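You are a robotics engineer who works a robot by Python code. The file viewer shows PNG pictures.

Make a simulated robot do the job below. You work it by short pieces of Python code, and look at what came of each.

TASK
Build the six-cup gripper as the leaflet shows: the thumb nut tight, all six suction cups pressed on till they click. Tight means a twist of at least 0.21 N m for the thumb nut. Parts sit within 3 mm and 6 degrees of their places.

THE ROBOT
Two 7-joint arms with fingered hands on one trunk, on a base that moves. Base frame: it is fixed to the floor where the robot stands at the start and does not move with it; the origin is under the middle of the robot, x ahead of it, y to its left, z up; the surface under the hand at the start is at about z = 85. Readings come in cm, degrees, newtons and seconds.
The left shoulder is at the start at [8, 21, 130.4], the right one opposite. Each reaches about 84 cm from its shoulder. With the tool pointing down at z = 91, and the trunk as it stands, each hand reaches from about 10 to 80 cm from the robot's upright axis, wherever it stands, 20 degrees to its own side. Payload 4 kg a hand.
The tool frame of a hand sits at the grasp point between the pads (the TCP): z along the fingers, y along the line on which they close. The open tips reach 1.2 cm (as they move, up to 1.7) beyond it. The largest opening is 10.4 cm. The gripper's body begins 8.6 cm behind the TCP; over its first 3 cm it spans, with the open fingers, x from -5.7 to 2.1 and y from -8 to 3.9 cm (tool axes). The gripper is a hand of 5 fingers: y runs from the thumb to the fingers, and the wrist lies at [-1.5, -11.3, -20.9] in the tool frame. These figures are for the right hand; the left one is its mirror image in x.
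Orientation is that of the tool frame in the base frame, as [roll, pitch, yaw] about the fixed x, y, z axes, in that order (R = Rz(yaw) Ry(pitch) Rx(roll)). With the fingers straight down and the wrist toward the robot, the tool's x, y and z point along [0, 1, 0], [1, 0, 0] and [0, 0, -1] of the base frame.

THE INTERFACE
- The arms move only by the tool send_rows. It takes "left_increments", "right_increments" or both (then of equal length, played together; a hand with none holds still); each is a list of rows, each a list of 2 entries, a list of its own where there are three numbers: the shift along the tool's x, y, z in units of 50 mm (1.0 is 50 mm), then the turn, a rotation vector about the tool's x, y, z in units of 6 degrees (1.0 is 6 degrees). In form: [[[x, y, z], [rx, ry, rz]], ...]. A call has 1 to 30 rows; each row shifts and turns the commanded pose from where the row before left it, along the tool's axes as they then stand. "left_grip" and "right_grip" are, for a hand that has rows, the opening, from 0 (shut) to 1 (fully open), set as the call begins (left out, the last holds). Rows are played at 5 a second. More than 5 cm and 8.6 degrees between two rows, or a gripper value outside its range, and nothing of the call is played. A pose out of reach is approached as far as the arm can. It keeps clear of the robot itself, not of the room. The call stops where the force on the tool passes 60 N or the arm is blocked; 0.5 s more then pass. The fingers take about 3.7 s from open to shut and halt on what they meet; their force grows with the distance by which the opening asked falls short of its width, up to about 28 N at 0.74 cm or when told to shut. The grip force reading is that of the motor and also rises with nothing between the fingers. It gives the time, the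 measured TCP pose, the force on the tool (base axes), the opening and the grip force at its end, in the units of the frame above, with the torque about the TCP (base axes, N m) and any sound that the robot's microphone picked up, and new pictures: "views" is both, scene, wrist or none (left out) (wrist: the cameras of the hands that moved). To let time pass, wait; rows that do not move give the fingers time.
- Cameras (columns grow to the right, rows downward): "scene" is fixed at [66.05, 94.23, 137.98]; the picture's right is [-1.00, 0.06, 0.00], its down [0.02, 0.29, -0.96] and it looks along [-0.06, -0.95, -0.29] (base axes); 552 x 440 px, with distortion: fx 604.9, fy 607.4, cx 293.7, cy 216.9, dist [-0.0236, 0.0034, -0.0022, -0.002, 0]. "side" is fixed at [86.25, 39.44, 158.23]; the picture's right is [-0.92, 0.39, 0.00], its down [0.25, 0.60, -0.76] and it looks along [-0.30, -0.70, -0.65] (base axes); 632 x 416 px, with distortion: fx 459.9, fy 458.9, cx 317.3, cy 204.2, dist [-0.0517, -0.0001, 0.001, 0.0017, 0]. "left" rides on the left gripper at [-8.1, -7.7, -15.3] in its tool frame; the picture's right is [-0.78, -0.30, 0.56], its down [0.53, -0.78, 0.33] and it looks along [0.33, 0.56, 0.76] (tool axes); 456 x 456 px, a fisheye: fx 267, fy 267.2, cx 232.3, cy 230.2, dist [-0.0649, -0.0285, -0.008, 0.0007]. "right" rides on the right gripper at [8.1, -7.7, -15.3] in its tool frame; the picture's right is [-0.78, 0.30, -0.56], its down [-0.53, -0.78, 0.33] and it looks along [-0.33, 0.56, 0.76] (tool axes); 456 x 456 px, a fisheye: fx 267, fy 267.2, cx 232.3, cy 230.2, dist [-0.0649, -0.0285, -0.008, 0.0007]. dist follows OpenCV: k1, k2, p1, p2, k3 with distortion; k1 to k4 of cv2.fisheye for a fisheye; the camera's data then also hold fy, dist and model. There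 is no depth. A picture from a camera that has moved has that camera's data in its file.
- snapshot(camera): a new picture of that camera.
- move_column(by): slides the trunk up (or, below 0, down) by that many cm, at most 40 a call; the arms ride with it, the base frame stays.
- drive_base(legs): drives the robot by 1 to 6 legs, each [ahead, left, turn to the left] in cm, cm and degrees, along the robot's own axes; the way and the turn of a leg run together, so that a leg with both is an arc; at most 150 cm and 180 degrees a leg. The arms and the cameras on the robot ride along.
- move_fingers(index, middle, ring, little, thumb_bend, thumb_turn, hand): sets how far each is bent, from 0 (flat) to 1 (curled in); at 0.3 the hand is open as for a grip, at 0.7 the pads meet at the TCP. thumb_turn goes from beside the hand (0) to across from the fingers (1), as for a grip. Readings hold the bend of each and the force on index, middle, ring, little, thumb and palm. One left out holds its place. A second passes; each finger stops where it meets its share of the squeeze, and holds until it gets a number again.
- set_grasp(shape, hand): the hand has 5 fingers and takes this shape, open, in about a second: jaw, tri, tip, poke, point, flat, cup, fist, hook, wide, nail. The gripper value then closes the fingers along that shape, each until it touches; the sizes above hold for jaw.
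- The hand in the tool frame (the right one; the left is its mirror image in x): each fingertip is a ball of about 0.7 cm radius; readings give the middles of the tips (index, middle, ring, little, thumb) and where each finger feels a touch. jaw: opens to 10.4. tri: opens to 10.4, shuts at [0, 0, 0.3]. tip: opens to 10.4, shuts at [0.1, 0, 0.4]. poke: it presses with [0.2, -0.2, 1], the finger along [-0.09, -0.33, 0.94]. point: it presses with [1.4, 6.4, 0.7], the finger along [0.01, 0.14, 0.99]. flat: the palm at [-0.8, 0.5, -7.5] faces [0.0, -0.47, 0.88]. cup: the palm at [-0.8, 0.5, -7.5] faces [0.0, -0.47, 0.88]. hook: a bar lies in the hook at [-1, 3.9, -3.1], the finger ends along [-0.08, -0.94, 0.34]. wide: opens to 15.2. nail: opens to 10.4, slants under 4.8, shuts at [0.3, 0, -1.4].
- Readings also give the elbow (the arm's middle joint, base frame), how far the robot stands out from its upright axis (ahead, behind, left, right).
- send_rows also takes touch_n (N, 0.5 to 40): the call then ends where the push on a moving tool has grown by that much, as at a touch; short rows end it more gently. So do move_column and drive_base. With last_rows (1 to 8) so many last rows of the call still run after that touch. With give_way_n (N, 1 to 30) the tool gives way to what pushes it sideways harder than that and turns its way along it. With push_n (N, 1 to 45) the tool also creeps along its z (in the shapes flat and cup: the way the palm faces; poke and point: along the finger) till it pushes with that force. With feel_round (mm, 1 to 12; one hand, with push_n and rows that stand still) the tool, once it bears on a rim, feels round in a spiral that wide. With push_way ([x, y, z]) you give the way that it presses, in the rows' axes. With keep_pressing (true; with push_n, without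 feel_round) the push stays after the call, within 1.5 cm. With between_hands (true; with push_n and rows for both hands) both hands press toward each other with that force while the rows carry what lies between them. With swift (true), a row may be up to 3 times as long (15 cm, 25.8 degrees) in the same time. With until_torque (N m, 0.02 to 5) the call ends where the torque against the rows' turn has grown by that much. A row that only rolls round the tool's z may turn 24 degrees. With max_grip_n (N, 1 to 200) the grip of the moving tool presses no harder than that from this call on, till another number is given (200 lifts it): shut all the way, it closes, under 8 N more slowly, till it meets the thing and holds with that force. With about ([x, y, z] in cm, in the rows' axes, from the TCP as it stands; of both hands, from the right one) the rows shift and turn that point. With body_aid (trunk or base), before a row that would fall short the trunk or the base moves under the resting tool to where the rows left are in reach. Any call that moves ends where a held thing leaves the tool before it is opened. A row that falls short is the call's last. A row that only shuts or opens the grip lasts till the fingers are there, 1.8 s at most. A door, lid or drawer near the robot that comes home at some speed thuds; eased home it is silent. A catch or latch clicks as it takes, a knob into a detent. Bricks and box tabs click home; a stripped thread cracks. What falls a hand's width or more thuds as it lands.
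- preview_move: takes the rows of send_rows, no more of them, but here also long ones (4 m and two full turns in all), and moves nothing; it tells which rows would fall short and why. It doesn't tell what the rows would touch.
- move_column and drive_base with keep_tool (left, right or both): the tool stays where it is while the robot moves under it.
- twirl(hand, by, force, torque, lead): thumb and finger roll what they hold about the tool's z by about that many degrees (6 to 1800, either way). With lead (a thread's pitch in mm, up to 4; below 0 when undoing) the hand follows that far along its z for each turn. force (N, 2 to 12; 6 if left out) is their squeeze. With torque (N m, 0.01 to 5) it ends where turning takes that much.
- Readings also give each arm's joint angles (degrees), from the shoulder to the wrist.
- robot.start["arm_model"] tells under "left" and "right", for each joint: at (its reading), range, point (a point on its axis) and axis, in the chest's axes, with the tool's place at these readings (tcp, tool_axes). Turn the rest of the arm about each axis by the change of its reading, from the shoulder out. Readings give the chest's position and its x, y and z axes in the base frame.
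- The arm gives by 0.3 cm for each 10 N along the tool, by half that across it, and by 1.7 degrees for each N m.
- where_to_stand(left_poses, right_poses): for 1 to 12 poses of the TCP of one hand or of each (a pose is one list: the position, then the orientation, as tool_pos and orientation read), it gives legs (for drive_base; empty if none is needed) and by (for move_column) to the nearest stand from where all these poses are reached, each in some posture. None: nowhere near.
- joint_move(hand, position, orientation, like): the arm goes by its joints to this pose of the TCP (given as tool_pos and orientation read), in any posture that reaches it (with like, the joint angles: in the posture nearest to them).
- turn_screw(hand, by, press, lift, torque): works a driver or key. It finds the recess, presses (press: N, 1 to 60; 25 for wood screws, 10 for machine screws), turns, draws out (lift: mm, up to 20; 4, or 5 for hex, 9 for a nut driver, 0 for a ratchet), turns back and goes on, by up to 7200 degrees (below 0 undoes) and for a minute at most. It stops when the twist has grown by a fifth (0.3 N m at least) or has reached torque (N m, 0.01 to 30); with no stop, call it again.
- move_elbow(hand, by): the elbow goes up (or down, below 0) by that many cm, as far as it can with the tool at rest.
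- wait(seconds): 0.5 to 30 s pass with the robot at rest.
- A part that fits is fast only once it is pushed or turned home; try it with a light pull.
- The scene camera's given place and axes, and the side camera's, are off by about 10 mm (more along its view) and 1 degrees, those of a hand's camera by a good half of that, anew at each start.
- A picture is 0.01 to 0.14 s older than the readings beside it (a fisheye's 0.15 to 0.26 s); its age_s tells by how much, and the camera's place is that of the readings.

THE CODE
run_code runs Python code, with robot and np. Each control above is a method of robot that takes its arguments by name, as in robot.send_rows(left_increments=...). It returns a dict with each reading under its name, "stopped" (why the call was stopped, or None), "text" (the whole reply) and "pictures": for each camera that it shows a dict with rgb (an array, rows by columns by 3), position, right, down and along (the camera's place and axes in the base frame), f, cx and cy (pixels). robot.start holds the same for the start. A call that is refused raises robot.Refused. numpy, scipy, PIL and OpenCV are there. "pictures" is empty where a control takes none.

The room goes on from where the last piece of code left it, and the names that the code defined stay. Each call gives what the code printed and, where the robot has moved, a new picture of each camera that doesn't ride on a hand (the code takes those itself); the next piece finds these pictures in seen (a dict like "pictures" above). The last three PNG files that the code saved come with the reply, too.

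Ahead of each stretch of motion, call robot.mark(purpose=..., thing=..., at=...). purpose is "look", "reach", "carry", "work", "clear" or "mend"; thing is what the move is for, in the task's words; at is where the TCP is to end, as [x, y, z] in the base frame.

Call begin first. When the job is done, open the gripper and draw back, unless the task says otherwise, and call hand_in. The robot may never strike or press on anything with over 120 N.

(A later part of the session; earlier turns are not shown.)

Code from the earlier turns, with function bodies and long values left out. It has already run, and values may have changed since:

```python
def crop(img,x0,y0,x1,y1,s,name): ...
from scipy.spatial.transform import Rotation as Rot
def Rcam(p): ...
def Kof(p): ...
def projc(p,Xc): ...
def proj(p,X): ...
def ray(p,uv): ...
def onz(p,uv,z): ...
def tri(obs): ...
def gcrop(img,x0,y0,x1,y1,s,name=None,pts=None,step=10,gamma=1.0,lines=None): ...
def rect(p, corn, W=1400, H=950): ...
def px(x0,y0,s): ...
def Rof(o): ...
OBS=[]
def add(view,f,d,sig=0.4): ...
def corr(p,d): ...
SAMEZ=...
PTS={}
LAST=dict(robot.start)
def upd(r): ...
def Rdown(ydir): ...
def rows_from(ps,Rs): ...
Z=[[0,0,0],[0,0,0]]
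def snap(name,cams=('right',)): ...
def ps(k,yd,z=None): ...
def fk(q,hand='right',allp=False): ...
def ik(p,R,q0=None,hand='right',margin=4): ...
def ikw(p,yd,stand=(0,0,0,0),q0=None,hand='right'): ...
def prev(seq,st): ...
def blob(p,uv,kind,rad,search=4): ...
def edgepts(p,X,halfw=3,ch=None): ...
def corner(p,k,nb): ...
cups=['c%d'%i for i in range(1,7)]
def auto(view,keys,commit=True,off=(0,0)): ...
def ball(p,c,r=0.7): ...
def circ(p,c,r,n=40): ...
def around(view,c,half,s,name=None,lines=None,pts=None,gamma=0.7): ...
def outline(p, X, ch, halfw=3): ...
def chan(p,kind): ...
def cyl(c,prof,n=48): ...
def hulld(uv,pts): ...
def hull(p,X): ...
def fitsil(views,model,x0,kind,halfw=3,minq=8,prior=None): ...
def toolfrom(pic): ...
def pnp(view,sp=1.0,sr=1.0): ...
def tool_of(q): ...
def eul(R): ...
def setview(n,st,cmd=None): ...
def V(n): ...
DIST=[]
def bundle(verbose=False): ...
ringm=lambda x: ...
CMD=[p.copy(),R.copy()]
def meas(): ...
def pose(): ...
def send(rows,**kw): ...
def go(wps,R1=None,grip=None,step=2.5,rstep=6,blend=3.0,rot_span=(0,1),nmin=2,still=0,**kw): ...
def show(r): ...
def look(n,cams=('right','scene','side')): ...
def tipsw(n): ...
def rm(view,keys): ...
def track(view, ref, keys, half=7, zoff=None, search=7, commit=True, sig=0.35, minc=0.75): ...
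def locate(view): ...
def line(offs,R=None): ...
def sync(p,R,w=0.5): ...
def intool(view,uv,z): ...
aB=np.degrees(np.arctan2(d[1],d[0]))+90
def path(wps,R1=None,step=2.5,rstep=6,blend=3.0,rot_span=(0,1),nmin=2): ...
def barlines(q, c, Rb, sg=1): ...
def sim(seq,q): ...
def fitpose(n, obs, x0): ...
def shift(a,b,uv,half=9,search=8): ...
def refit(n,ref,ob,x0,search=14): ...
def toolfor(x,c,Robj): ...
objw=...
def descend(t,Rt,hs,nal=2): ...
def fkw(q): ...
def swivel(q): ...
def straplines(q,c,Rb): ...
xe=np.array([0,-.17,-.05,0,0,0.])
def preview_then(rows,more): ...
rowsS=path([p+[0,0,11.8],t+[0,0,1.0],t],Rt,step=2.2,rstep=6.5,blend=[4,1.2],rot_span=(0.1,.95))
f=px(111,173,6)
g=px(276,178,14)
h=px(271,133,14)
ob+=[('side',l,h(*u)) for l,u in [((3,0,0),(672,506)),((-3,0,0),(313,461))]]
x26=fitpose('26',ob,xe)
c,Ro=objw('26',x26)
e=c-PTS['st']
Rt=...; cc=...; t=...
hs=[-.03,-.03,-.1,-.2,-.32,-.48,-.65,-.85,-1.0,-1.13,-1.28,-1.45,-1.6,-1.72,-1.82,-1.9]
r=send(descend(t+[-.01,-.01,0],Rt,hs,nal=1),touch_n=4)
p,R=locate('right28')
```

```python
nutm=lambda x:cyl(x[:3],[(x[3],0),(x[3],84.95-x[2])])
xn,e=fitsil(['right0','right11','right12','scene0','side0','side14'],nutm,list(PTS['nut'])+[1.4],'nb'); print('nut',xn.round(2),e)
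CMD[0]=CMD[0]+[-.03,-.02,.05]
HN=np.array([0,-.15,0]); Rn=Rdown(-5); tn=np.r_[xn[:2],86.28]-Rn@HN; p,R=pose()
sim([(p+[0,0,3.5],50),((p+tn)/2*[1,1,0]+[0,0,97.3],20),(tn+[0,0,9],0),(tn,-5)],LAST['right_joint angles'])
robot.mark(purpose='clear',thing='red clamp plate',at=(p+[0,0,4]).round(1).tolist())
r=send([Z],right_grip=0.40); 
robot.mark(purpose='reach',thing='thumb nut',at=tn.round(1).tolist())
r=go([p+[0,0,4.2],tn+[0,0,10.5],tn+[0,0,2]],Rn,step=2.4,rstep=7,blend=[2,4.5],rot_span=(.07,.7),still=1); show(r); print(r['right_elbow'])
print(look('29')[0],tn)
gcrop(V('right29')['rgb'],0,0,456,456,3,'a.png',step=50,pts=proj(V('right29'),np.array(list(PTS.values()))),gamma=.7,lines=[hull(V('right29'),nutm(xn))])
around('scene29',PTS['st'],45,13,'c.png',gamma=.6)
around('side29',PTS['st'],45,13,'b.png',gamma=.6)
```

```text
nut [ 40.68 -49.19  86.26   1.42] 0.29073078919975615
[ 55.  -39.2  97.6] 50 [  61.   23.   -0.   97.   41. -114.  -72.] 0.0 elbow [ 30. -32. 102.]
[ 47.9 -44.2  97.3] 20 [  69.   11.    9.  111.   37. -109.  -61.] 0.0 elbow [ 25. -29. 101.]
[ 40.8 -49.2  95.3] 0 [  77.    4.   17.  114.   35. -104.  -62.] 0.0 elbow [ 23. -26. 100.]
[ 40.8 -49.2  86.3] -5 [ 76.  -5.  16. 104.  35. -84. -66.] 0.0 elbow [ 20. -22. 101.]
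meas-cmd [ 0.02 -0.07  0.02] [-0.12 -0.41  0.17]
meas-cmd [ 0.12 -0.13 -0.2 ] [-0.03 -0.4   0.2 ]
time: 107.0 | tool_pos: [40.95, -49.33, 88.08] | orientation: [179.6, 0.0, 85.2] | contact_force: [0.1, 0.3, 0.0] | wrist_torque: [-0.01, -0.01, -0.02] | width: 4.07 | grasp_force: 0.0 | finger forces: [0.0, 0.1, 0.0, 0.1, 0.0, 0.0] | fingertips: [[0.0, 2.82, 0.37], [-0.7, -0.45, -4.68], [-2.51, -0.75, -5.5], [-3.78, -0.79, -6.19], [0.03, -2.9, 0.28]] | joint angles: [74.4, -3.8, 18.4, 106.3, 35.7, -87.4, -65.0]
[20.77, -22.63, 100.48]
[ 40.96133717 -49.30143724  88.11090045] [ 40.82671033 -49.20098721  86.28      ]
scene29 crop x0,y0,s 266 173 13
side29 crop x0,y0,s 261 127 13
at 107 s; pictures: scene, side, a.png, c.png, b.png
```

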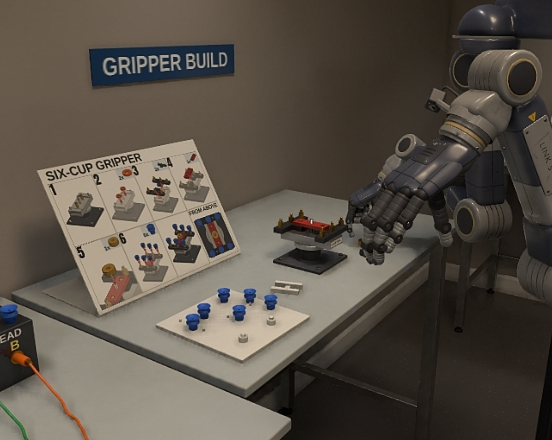

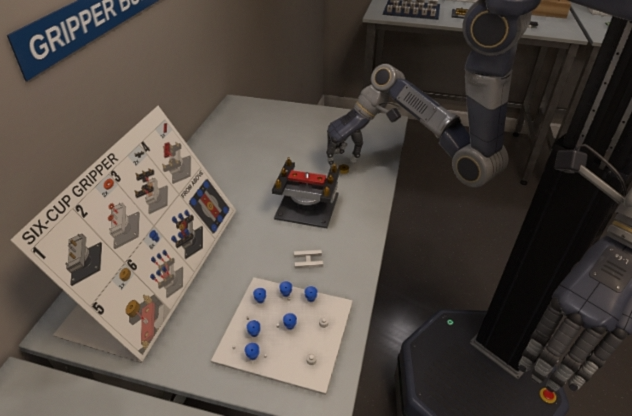

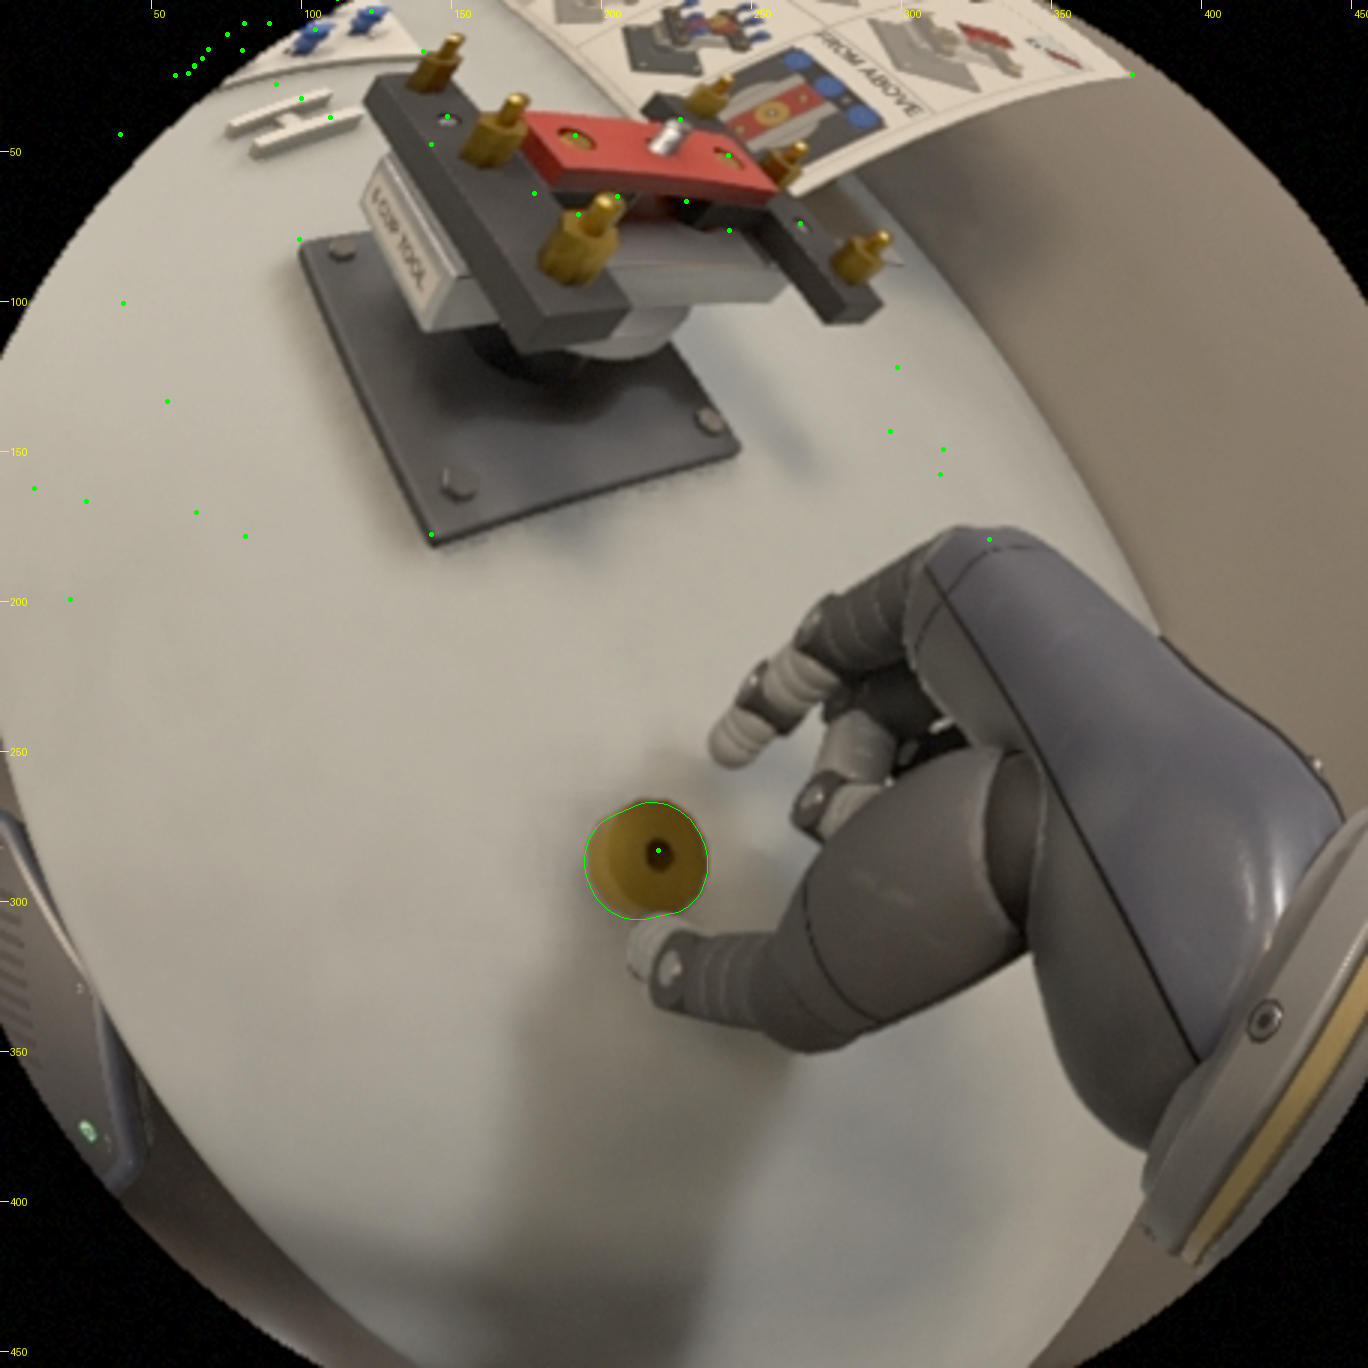

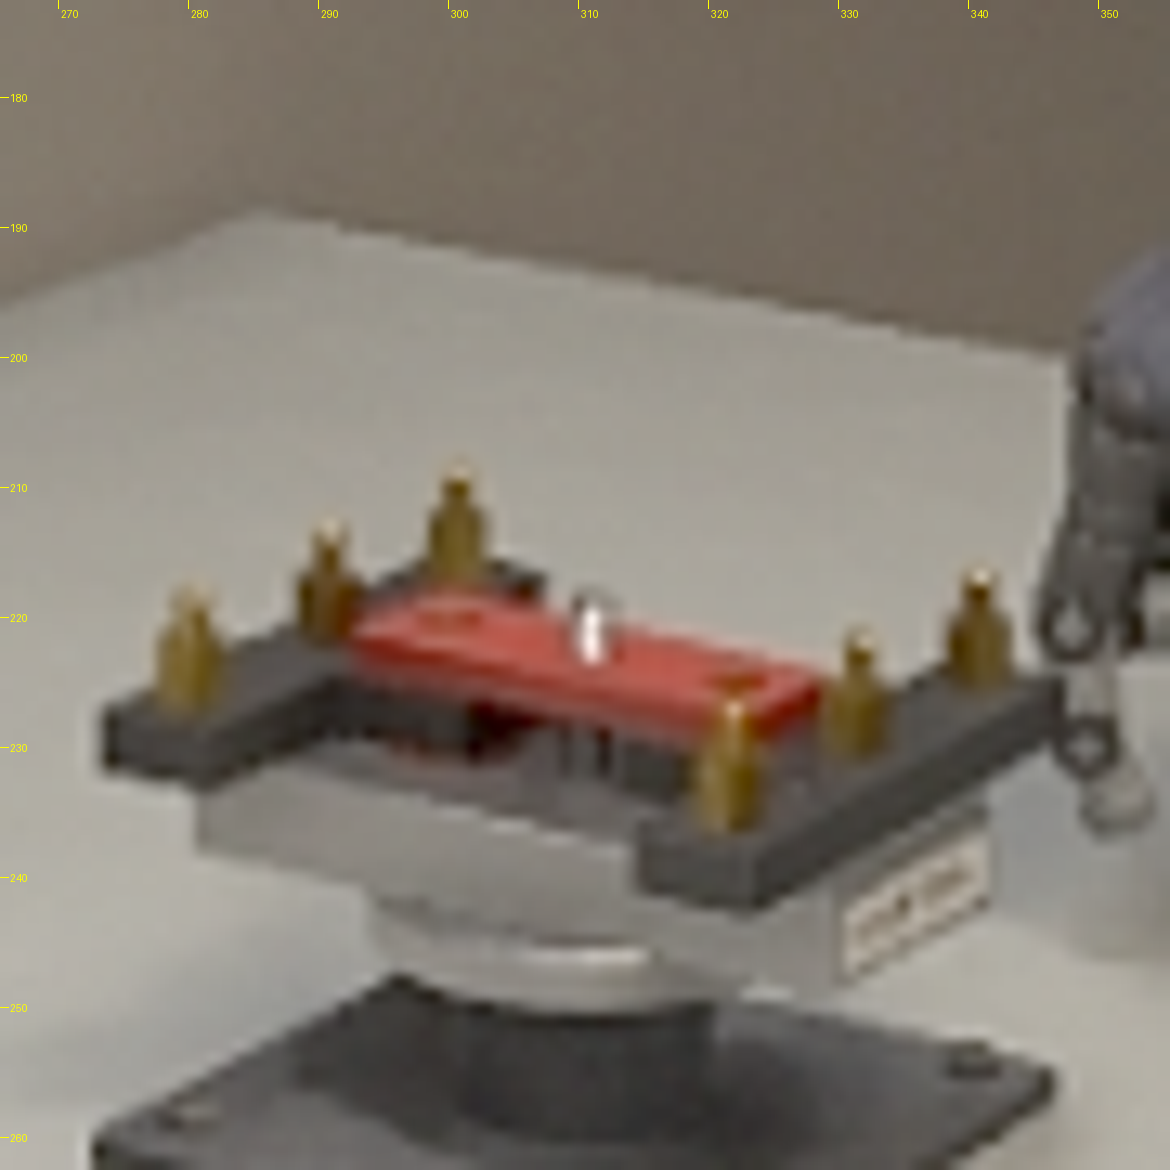

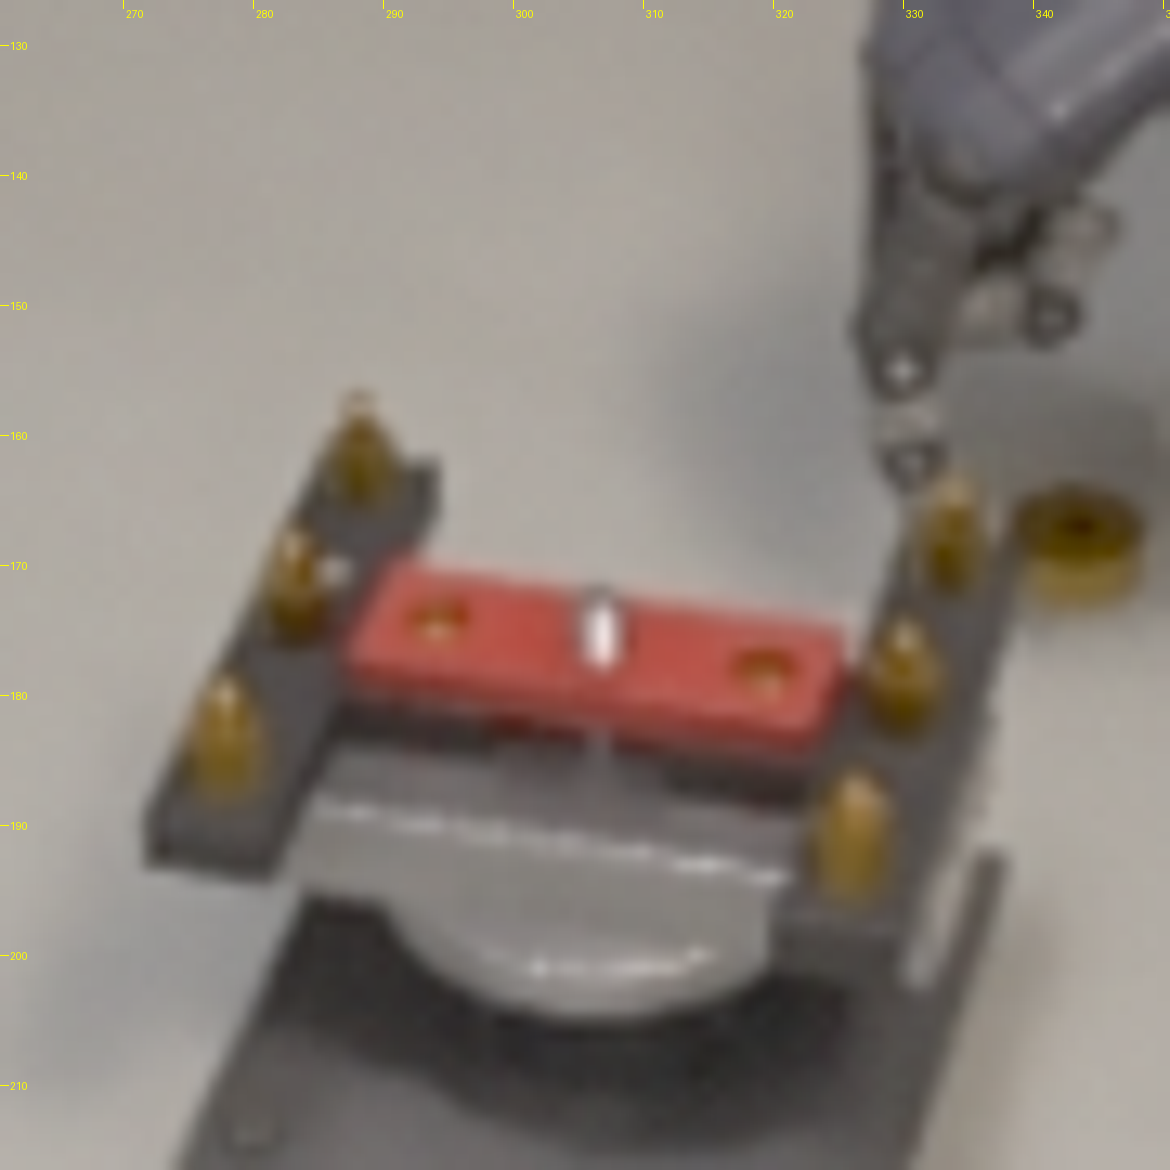

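```python
gcrop(V('right29')['rgb'],92,2,308,192,7,'a.png',gamma=.7)
around('right29',xn[:3],35,14,'b.png',gamma=.6)
```

```text
right29 crop x0,y0,s 185 250 14
at 107 s; pictures: a.png, b.png
```

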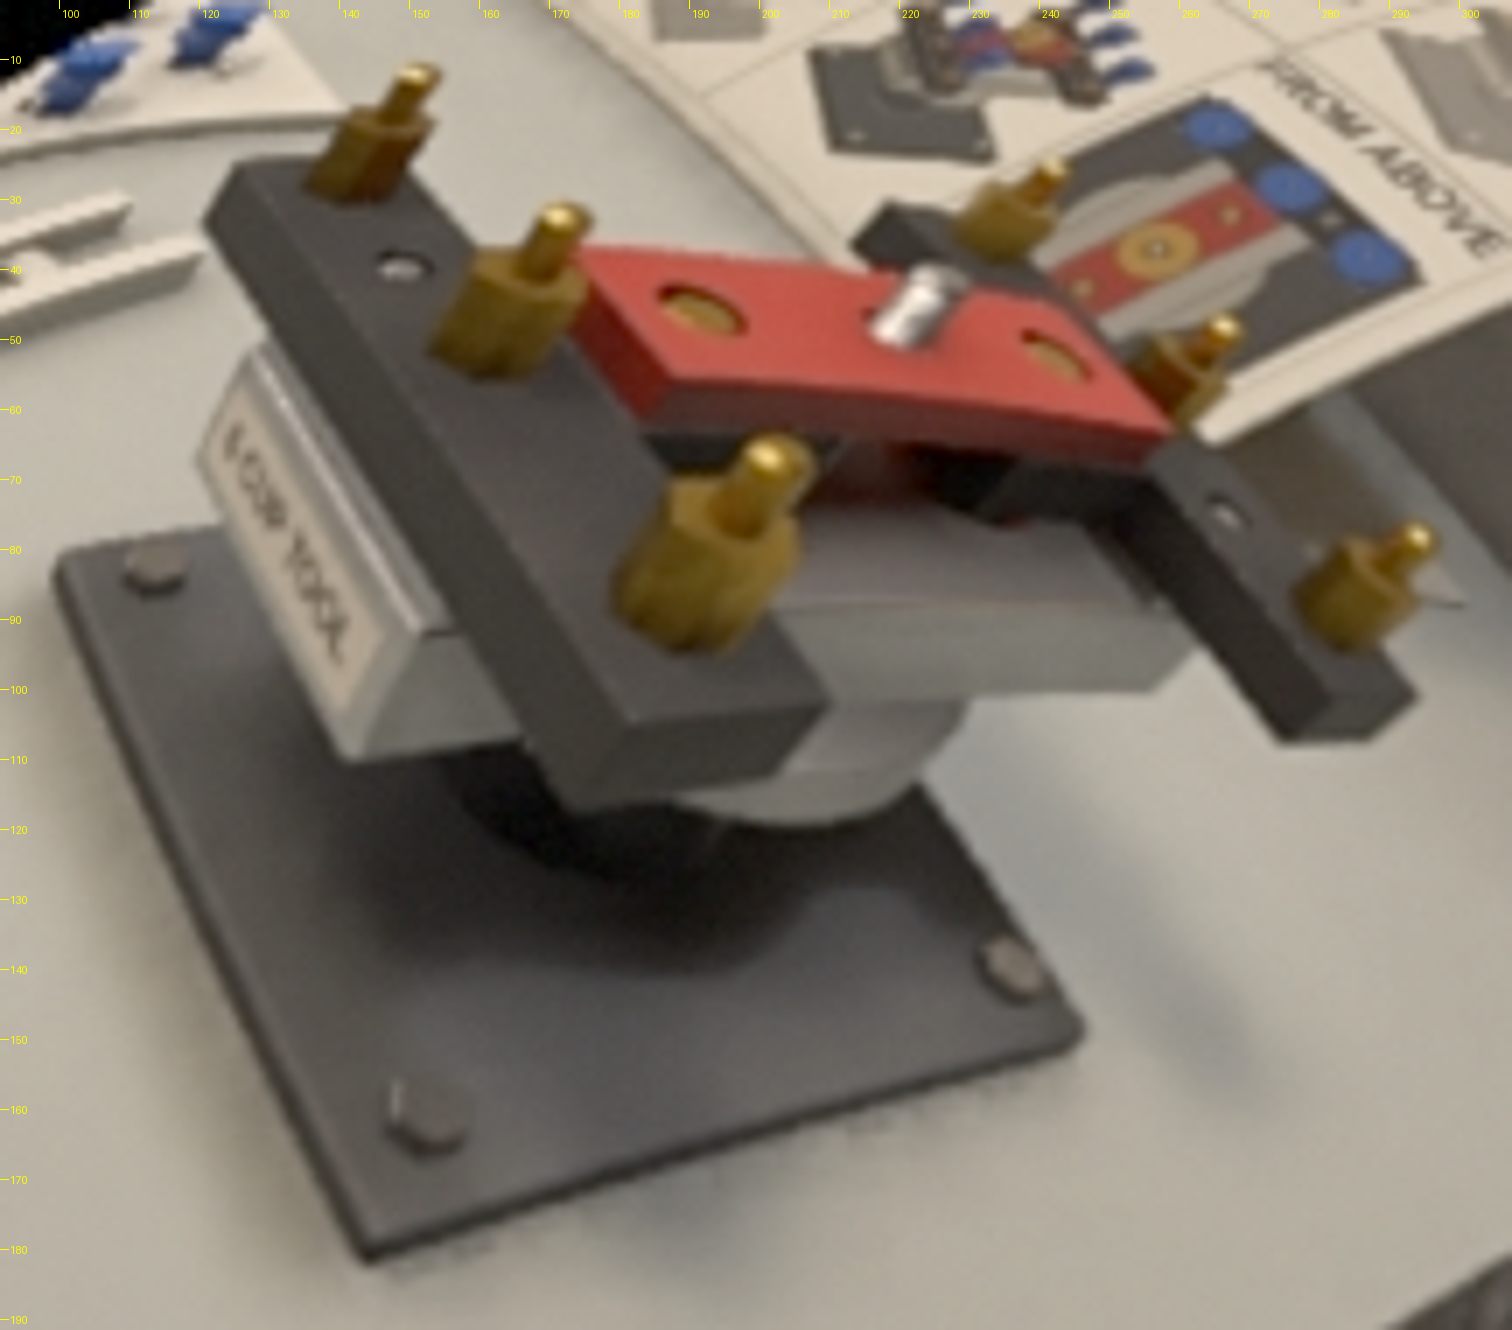

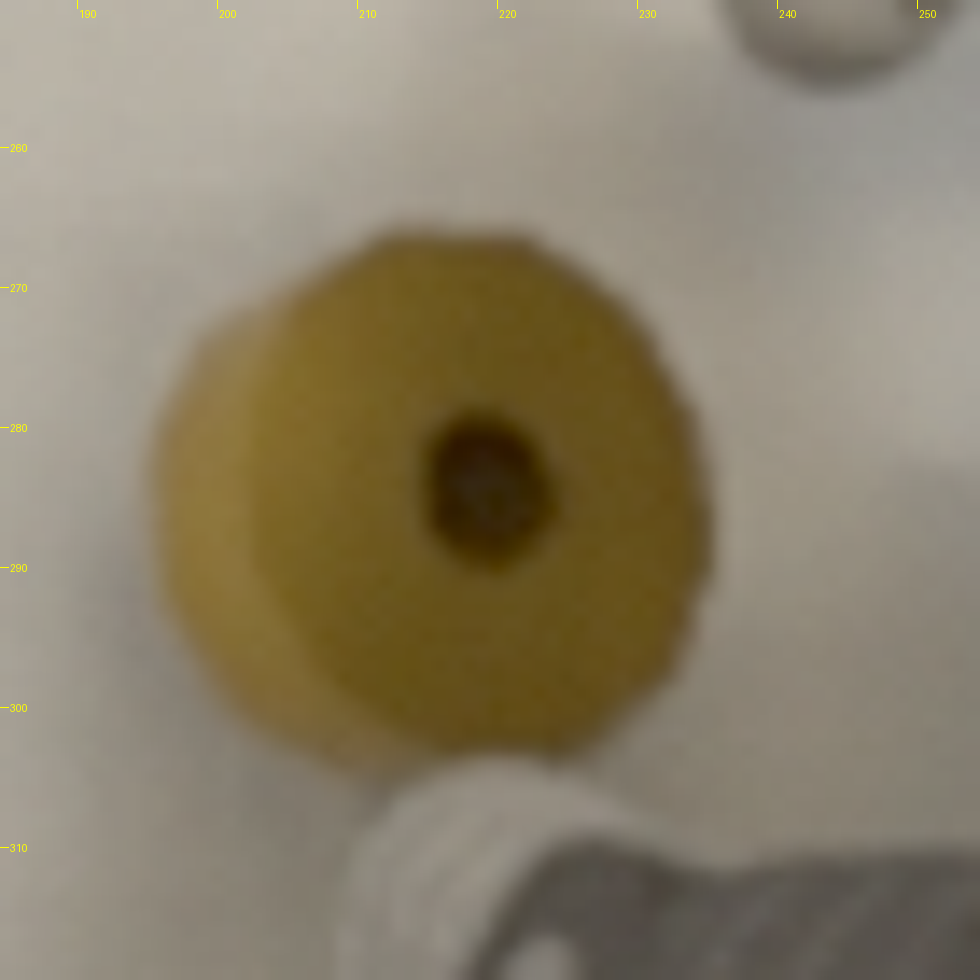

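```python
f=px(92,2,7)
add('right29',f,dict(E1=(418,73),E2=(568,213),E3=(778,450),G1=(1055,166),G2=(1226,324),G3=(1419,534),dN=(402,268),st=(935,277),pN=(703,313),pF=(1057,359),k3=(371,1240),k2=(62,552)),.5)
add('right29',px(185,250,14),dict(nut=(487,491)),.3)
add('right26',px(111,173,6),dict(E1=(455,113),E2=(304,401),E3=(131,759),G3=(936,1130)),.4)
add('right28',px(118,170,6),dict(E1=(534,38),E2=(376,346),E3=(178,758),G3=(1034,1154),pN=(515,519),st=(779,637)),.4)
add('scene29',px(266,173,13),dict(E2=(860,631),E3=(982,568),G1=(193,587),G2=(330,523),G3=(458,464)),.5)
add('side29',px(261,127,13),dict(E1=(858,779),E2=(906,622),E3=(955,479),G1=(226,680),G2=(293,532),G3=(358,395)),.6)
SAMEZ.append(['E1','E2','E3','G1','G2','G3']); DIST+=[('E1','E2',4.47),('E2','E3',4.47),('G1','G2',4.47),('G2','G3',4.47)]
keep=['right0','right1','right2','right3','right5','right11','right24','right25','right26','right28','right29']
OBS[:]=[o for o in OBS if not o[0].startswith('right') or o[0] in keep]
bundle(['st','pN','pF','nut','E1','E2','E3','G1','G2','G3']+cups)
p,R=tool_of(V('right29')); print(p.round(2),eul(R),'minus cmd',(p-CMD[0]).round(2),'nut in tool',(R.T@(PTS['nut']-p)).round(2))
for n in ['right26','right28']: print(tool_of(V(n))[0].round(2))
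```

```text
cost 75.3 713 []
right cal [-0.16  0.22  0.42  0.11 -0.13 -0.1 ] [0.05 0.05 0.07 0.08 0.08 0.08]
st [ 55.09 -39.37  95.26] [0.06 0.05 0.08]
pN [ 52.66 -37.6   94.23] [0.06 0.05 0.08]
pF [ 57.49 -41.16  94.24] [0.06 0.05 0.08]
nut [ 40.69 -49.14  86.38] [0.07 0.09 0.12]
E1 [ 53.18 -32.42  95.59] [0.06 0.05 0.08]
E2 [ 50.61 -36.08  95.6 ] [0.06 0.05 0.08]
E3 [ 48.01 -39.72  95.59] [0.06 0.05 0.08]
G1 [ 62.22 -39.03  95.59] [0.08 0.07 0.08]
G2 [ 59.61 -42.65  95.59] [0.08 0.07 0.08]
G3 [ 56.98 -46.26  95.59] [0.07 0.06 0.08]
c1 [79.18 -4.71 87.74] [0.08 0.07 0.08]
c2 [77.58 -9.09 87.74] [0.07 0.07 0.08]
c3 [ 74.22 -15.93  87.73] [0.07 0.06 0.08]
c4 [ 69.06 -15.52  87.74] [0.06 0.05 0.08]
c5 [ 64.98 -12.51  87.74] [0.06 0.05 0.08]
c6 [70.95 -8.11 87.74] [0.07 0.06 0.08]
[ 40.91 -49.3   88.25] [179.59  -0.14  85.17] minus cmd [ 0.08 -0.1  -0.03] nut in tool [ 0.13 -0.24  1.87]
[ 55.17 -39.41  96.62]
[ 54.94 -39.32  94.16]
at 107 s; pictures: none, as the robot has not moved
```

```python
CMD[0]=CMD[0]+(p-CMD[0])*.5; CMD[1]=Rot.from_matrix([CMD[1],R]).mean().as_matrix()
tn=np.r_[PTS['nut'][:2],86.25]-Rn@HN
r=go([tn],Rn,step=0.7,grip=.36); 
print(look('30',('right',))[0]); add('right30',None,dict(nut=blob(V('right30'),proj(V('right30'),PTS['nut'])[0],'dark',5.5)[0]),.3); track('right30','right29',['k3','k2','E3','G3','E2'],minc=.85); p,R=locate('right30')
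e=R.T@(PTS['nut']-p); print('nut in tool',e.round(2))
if abs(e[0])>.1:
    CMD[0]=p.copy(); r=go([tn],nmin=1)
r=send([Z],right_grip=0,max_grip_n=10); show(r)
if 2.2<r['right_width']<3.1:
    xe=np.array([0,-.15,-.1,0,0,0.]); t,Rt=toolfor(xe,PTS['st']+[0,0,1.4+.6],Rdown(45)); p,R=pose()
    robot.mark(purpose='carry',thing='thumb nut',at=[55.2,-39.3,96.3])
    r=go([p+[0,0,12.5],t+[0,0,1.4],t],Rt,step=2.3,blend=[4.5,1.2],rot_span=(0.25,.95),still=1); show(r)
    print(look('31')[0],t)
    track('right31','right26',['dN','E1','E2','E3','G3','C','D','B','A','k3'],minc=.85); p,R=locate('right31')
    c,Ro=objw('31',xe)
    nl=lambda q,c:[circ(q,c,1.43),circ(q,c-[0,0,1.4],1.43),circ(q,c,.4)]
    around('right31',p+[0,0,-1],80,8,'b.png',gamma=.6,lines=nl(V('right31'),c),pts=proj(V('right31'),np.array([PTS[k] for k in('pN','pF','st','dN','E2')])))
    around('side31',p,25,20,'a.png',gamma=.6,lines=nl(V('side31'),c))
    around('scene31',p,25,20,'c.png',gamma=.6,lines=nl(V('scene31'),c))
```

```text
meas-cmd [ 0.05 -0.04 -0.03] [0.12 0.19 0.2 ]
[ 40.8724829  -49.207253    86.16965441]
k3 [-0.8  0.8] 0.99; k2 [-0.5  0.8] 1.0; E3 [-0.5  1.2] 0.77; G3 [-1.5  0.8] 0.64; 
right30 tool [ 40.84 -49.22  86.27] [-179.87   -0.16   85.07] cost 1.7 minus cmd [-0.01 -0.07  0.02]
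nut in tool [ 0.07 -0.15 -0.11]
meas-cmd [ 0.03 -0.06 -0.04] [0.12 0.19 0.2 ]
time: 109.7 | tool_pos: [40.87, -49.22, 86.21] | orientation: [-179.8, -0.1, 85.2] | contact_force: [0.8, -0.6, 0.2] | mean force: [0.05, -0.07, 0.05] | wrist_torque: [-0.03, 0.02, 0.03] | width: 2.08 | grasp_force: 9.7 | finger forces: [9.6, 0.0, 0.0, 0.0, 9.2, 0.1] | fingertips: [[0.08, 1.84, 0.38], [-0.77, -0.43, -5.16], [-2.52, -0.77, -5.95], [-3.61, -0.67, -6.61], [-0.08, -2.01, 0.27]] | touch: [[0.07, 1.32, 0.56], -, -, -, [-0.13, -1.49, 0.36]] | joint angles: [73.8, -5.0, 18.1, 103.7, 35.5, -84.0, -66.4]
at 110 s; pictures: scene, side
```

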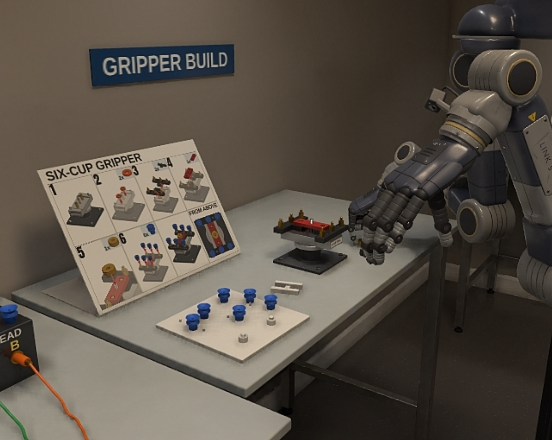

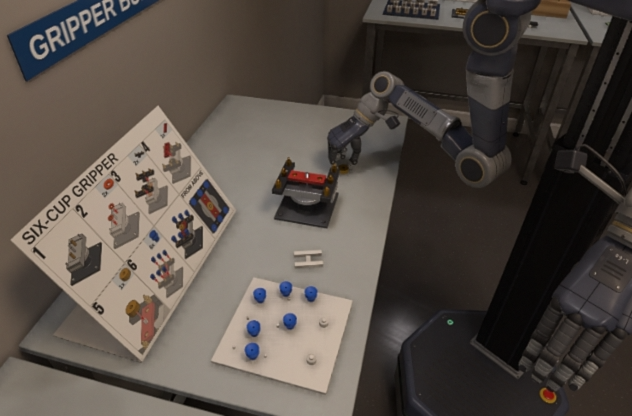

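```python
xe=np.array([0.03,-.1,-.1,0,0,0.]); t,Rt=toolfor(xe,PTS['st']+[0,0,1.4+.6],Rdown(45)); p,R=pose()
robot.mark(purpose='carry',thing='thumb nut',at=[55.2,-39.3,96.3])
r=go([p+[0,0,12.5],t+[0,0,1.4],t],Rt,step=2.3,blend=[4.5,1.2],rot_span=(0.25,.95),still=1); show(r)
print(look('31')[0],t)
KA=['dN','E1','E2','E3','G3','C','D','B','A','k3']
track('right31','right26',KA,minc=.85); p,R=locate('right31')
c,Ro=objw('31',xe)
nl=lambda q,c:[circ(q,c,1.43),circ(q,c-[0,0,1.4],1.43),circ(q,c,.4)]
around('right31',p+[0,0,-1],80,8,'b.png',gamma=.6,lines=nl(V('right31'),c),pts=proj(V('right31'),np.array([PTS[k] for k in('pN','pF','st','dN','E2')])))
around('side31',p,25,20,'a.png',gamma=.6,lines=nl(V('side31'),c))
around('scene31',p,25,20,'c.png',gamma=.6,lines=nl(V('scene31'),c))
```

```text
meas-cmd [ 0.08 -0.04  0.13] [ 0.   -0.14  0.1 ]
time: 114.1 | tool_pos: [55.26, -39.36, 97.29] | orientation: [179.9, 0.1, 135.1] | contact_force: [0.2, -0.4, -0.5] | wrist_torque: [-0.01, 0.03, -0.01] | width: 2.17 | grasp_force: 10.5 | finger forces: [9.9, 0.0, 0.0, 0.0, 9.9, 0.1] | fingertips: [[0.07, 1.69, 0.38], [-0.83, -0.26, -5.92], [-2.51, -0.36, -6.48], [-3.66, -0.59, -6.99], [0.11, -1.95, 0.31]] | touch: [[0.11, 1.24, 0.34], -, -, -, [0.0, -1.57, 0.3]] | joint angles: [59.5, 21.2, 1.6, 98.4, 39.7, -111.2, -69.0]
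[ 55.2673517  -39.34193318  97.20583477] [ 55.17735915 -39.3206282   97.15918284]
dN [ 0.8 -0.8] 0.99; E1 [ 1.5 -2. ] 0.94; E2 [ 0.2 -1.5] 0.93; E3 [ 0.5 -1.5] 0.89; G3 [ 0.5 -1. ] 0.98; C [ 0.5 -0.2] 0.99; D [ 0.2 -0.2] 0.99; B [ 0.5 -0.2] 1.0; A [ 0.2 -0.2] 1.0; k3 [ 0.2 -0.5] 0.99; 
right31 tool [ 55.21 -39.41  97.15] [179.9    0.12 135.06] cost 6.6 minus cmd [ 0.04 -0.09 -0.01]
right31 crop x0,y0,s 148 200 8
side31 crop x0,y0,s 281 141 20
scene31 crop x0,y0,s 286 186 20
at 114 s; pictures: scene, side, b.png, a.png, c.png
```

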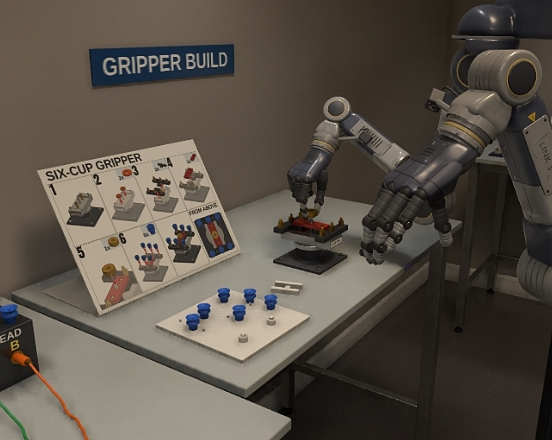

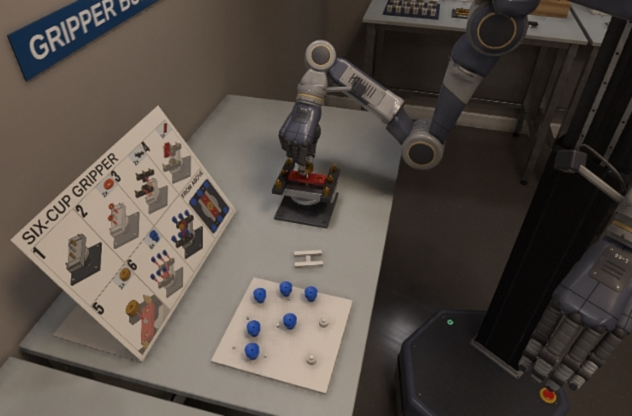

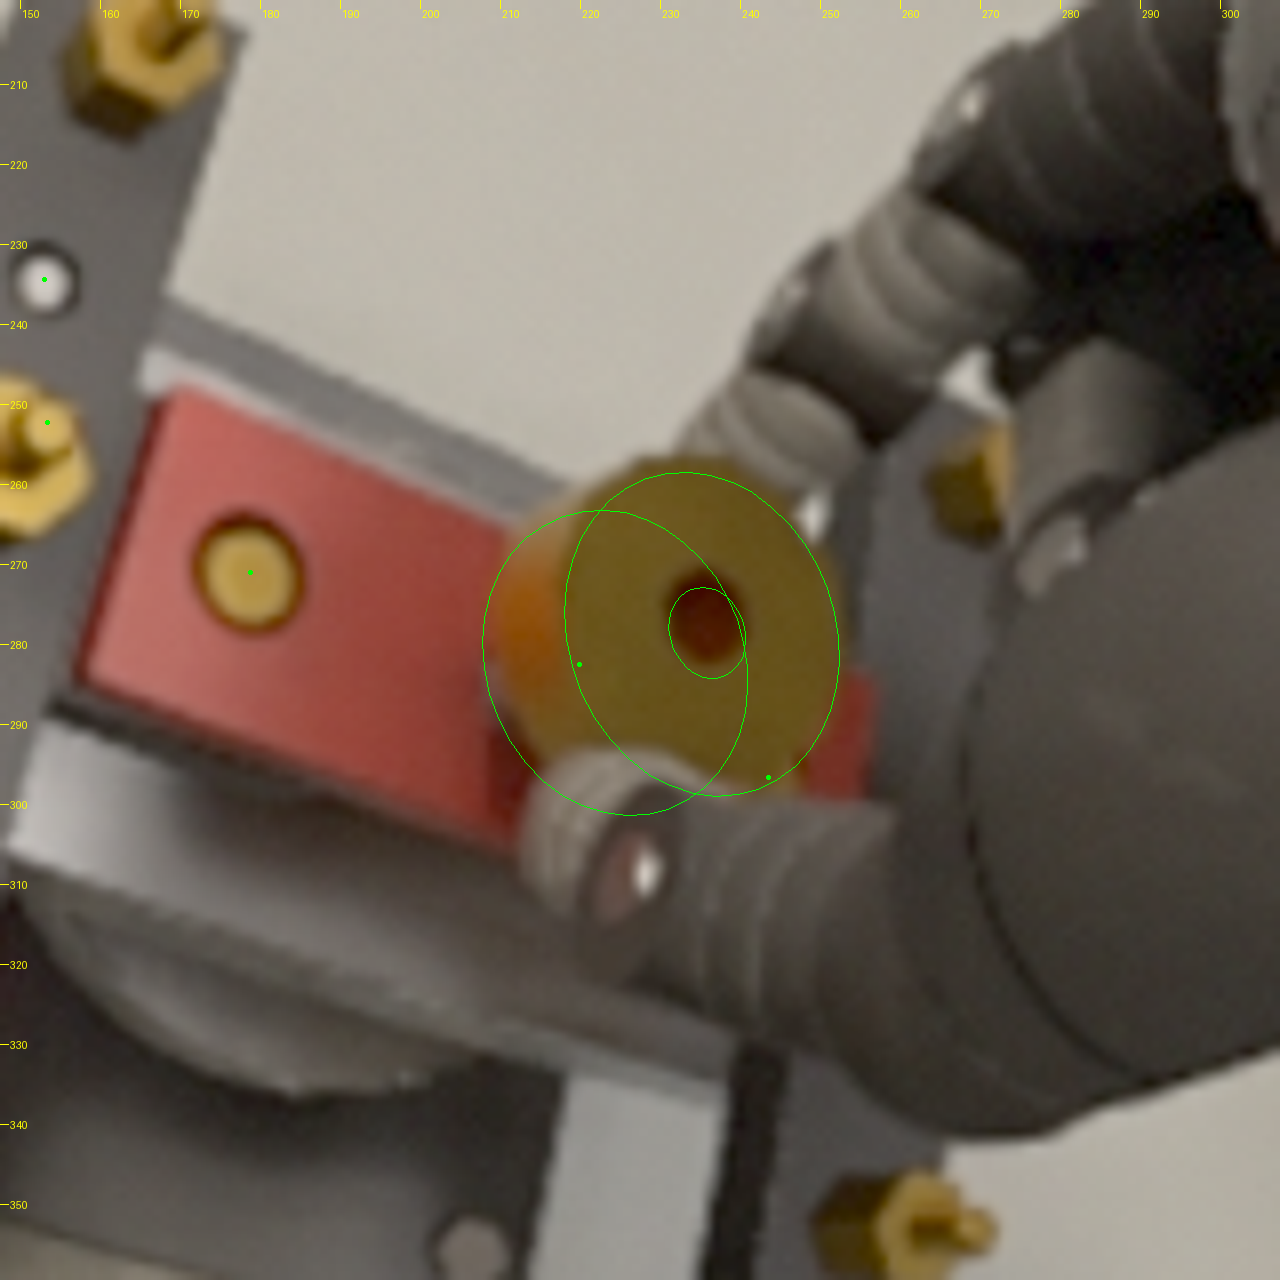

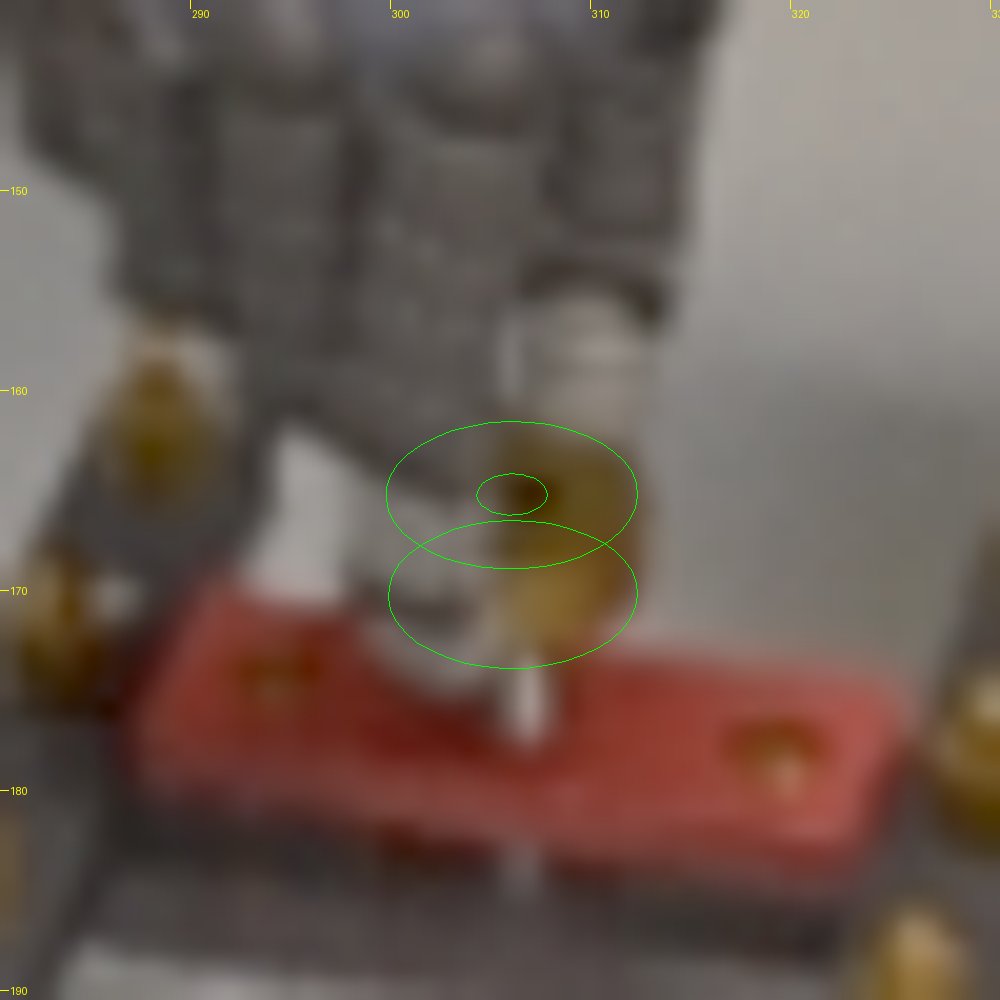

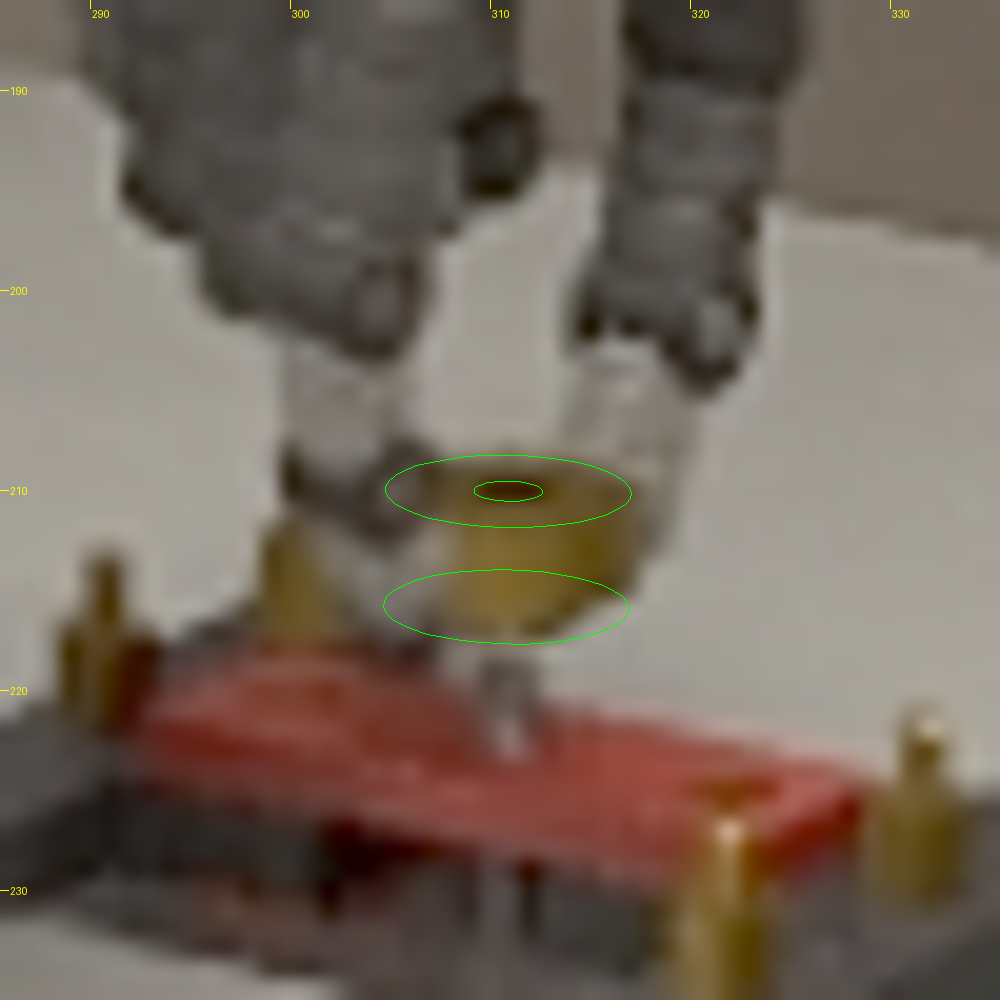

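```python
add('right31',px(148,200,8),dict(pN=(250,574)),.3); p,R=locate('right31')
X,e=tri([(V('right31'),px(148,200,8)(709,617)),(V('scene31'),px(286,186,20)(511,489)),(V('side31'),px(281,141,20)(522,493))]); print(X.round(2),e,'in tool',(R.T@(X-p)).round(2),'minus stud',(X-PTS['st']).round(2))
xn31=np.r_[R.T@(X-p),0,0,0]
CMD[0]=CMD[0]+(p-CMD[0])*.6; CMD[1]=Rot.from_matrix([CMD[1],R]).mean().as_matrix()
t,Rt=toolfor(xn31,PTS['st']+[0,0,1.33],Rdown(45))
hs=[.45,.3,.18,.08,0,-.08,-.16,-.24,-.32,-.4,-.48,-.56,-.64,-.72]
r=send(descend(t,Rt,hs),touch_n=2.5); show(r)
print(look('32')[0],t)
track('right32','right31',KA+['pN'],minc=.85); p,R=locate('right32')
c,Ro=objw('32',xn31); print('nut top - stud',(c-PTS['st']).round(2))
around('right32',p+[0,0,-1],80,8,'b.png',gamma=.6,lines=nl(V('right32'),c)[2:],pts=proj(V('right32'),np.array([PTS[k] for k in('pN','pF','st','dN','E2')])))
around('scene32',p,25,20,'c.png',gamma=.6)
```

```text
right31 tool [ 55.21 -39.41  97.16] [179.9    0.12 135.06] cost 6.8 minus cmd [ 0.04 -0.09 -0.  ]
[ 55.11 -39.33  97.36] [array([-0.1, -0. ]), array([-0. , -0.2]), array([-0.2, -0. ])] in tool [ 0.13 -0.02 -0.2 ] minus stud [0.02 0.04 2.1 ]
time: 116.5 | tool_pos: [55.1, -39.51, 96.07] | orientation: [179.9, 0.1, 135.1] | contact_force: [0.7, -1.1, -1.8] | wrist_torque: [-0.01, 0.0, -0.02] | width: 2.14 | grasp_force: 9.8 | finger forces: [9.3, 0.0, 0.0, 0.0, 9.2, 0.0] | fingertips: [[0.06, 1.79, 0.52], [-0.83, -0.26, -5.92], [-2.51, -0.36, -6.48], [-3.66, -0.59, -6.99], [-0.01, -1.97, 0.32]] | touch: [[0.06, 1.34, 0.37], -, -, -, [-0.12, -1.48, 0.28]] | joint angles: [59.7, 20.1, 1.6, 97.6, 39.3, -109.9, -70.5] | stopped in row 9 (right hand): the force on the tool changed by as much as was asked; the commanded pose now lies on the row's line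, as far along as the tool got
[ 55.10411119 -39.51742181  96.07979894] [ 55.1935334  -39.44921913  96.38515571]
dN [-0.8  0.8] 0.99; E1 [-1.2  0.8] 0.98; E2 [-0.8  1. ] 0.97; E3 [-1.  1.] 0.98; G3 [-0.5  1. ] 0.98; C [-0.2  0.2] 0.99; D [-0.2  0.2] 0.99; B [0.  0.2] 1.0; A [0.  0.2] 1.0; k3 [-0.8  0.8] 0.99; pN [-0.5  0.8] 0.99; 
right32 tool [ 55.18 -39.47  96.08] [179.92   0.1  135.04] cost 2.2 minus cmd [0.08 0.04 0.01]
nut top - stud [-0.01 -0.02  1.03]
right32 crop x0,y0,s 148 200 8
scene32 crop x0,y0,s 286 190 20
at 117 s; pictures: scene, side, b.png, c.png
```

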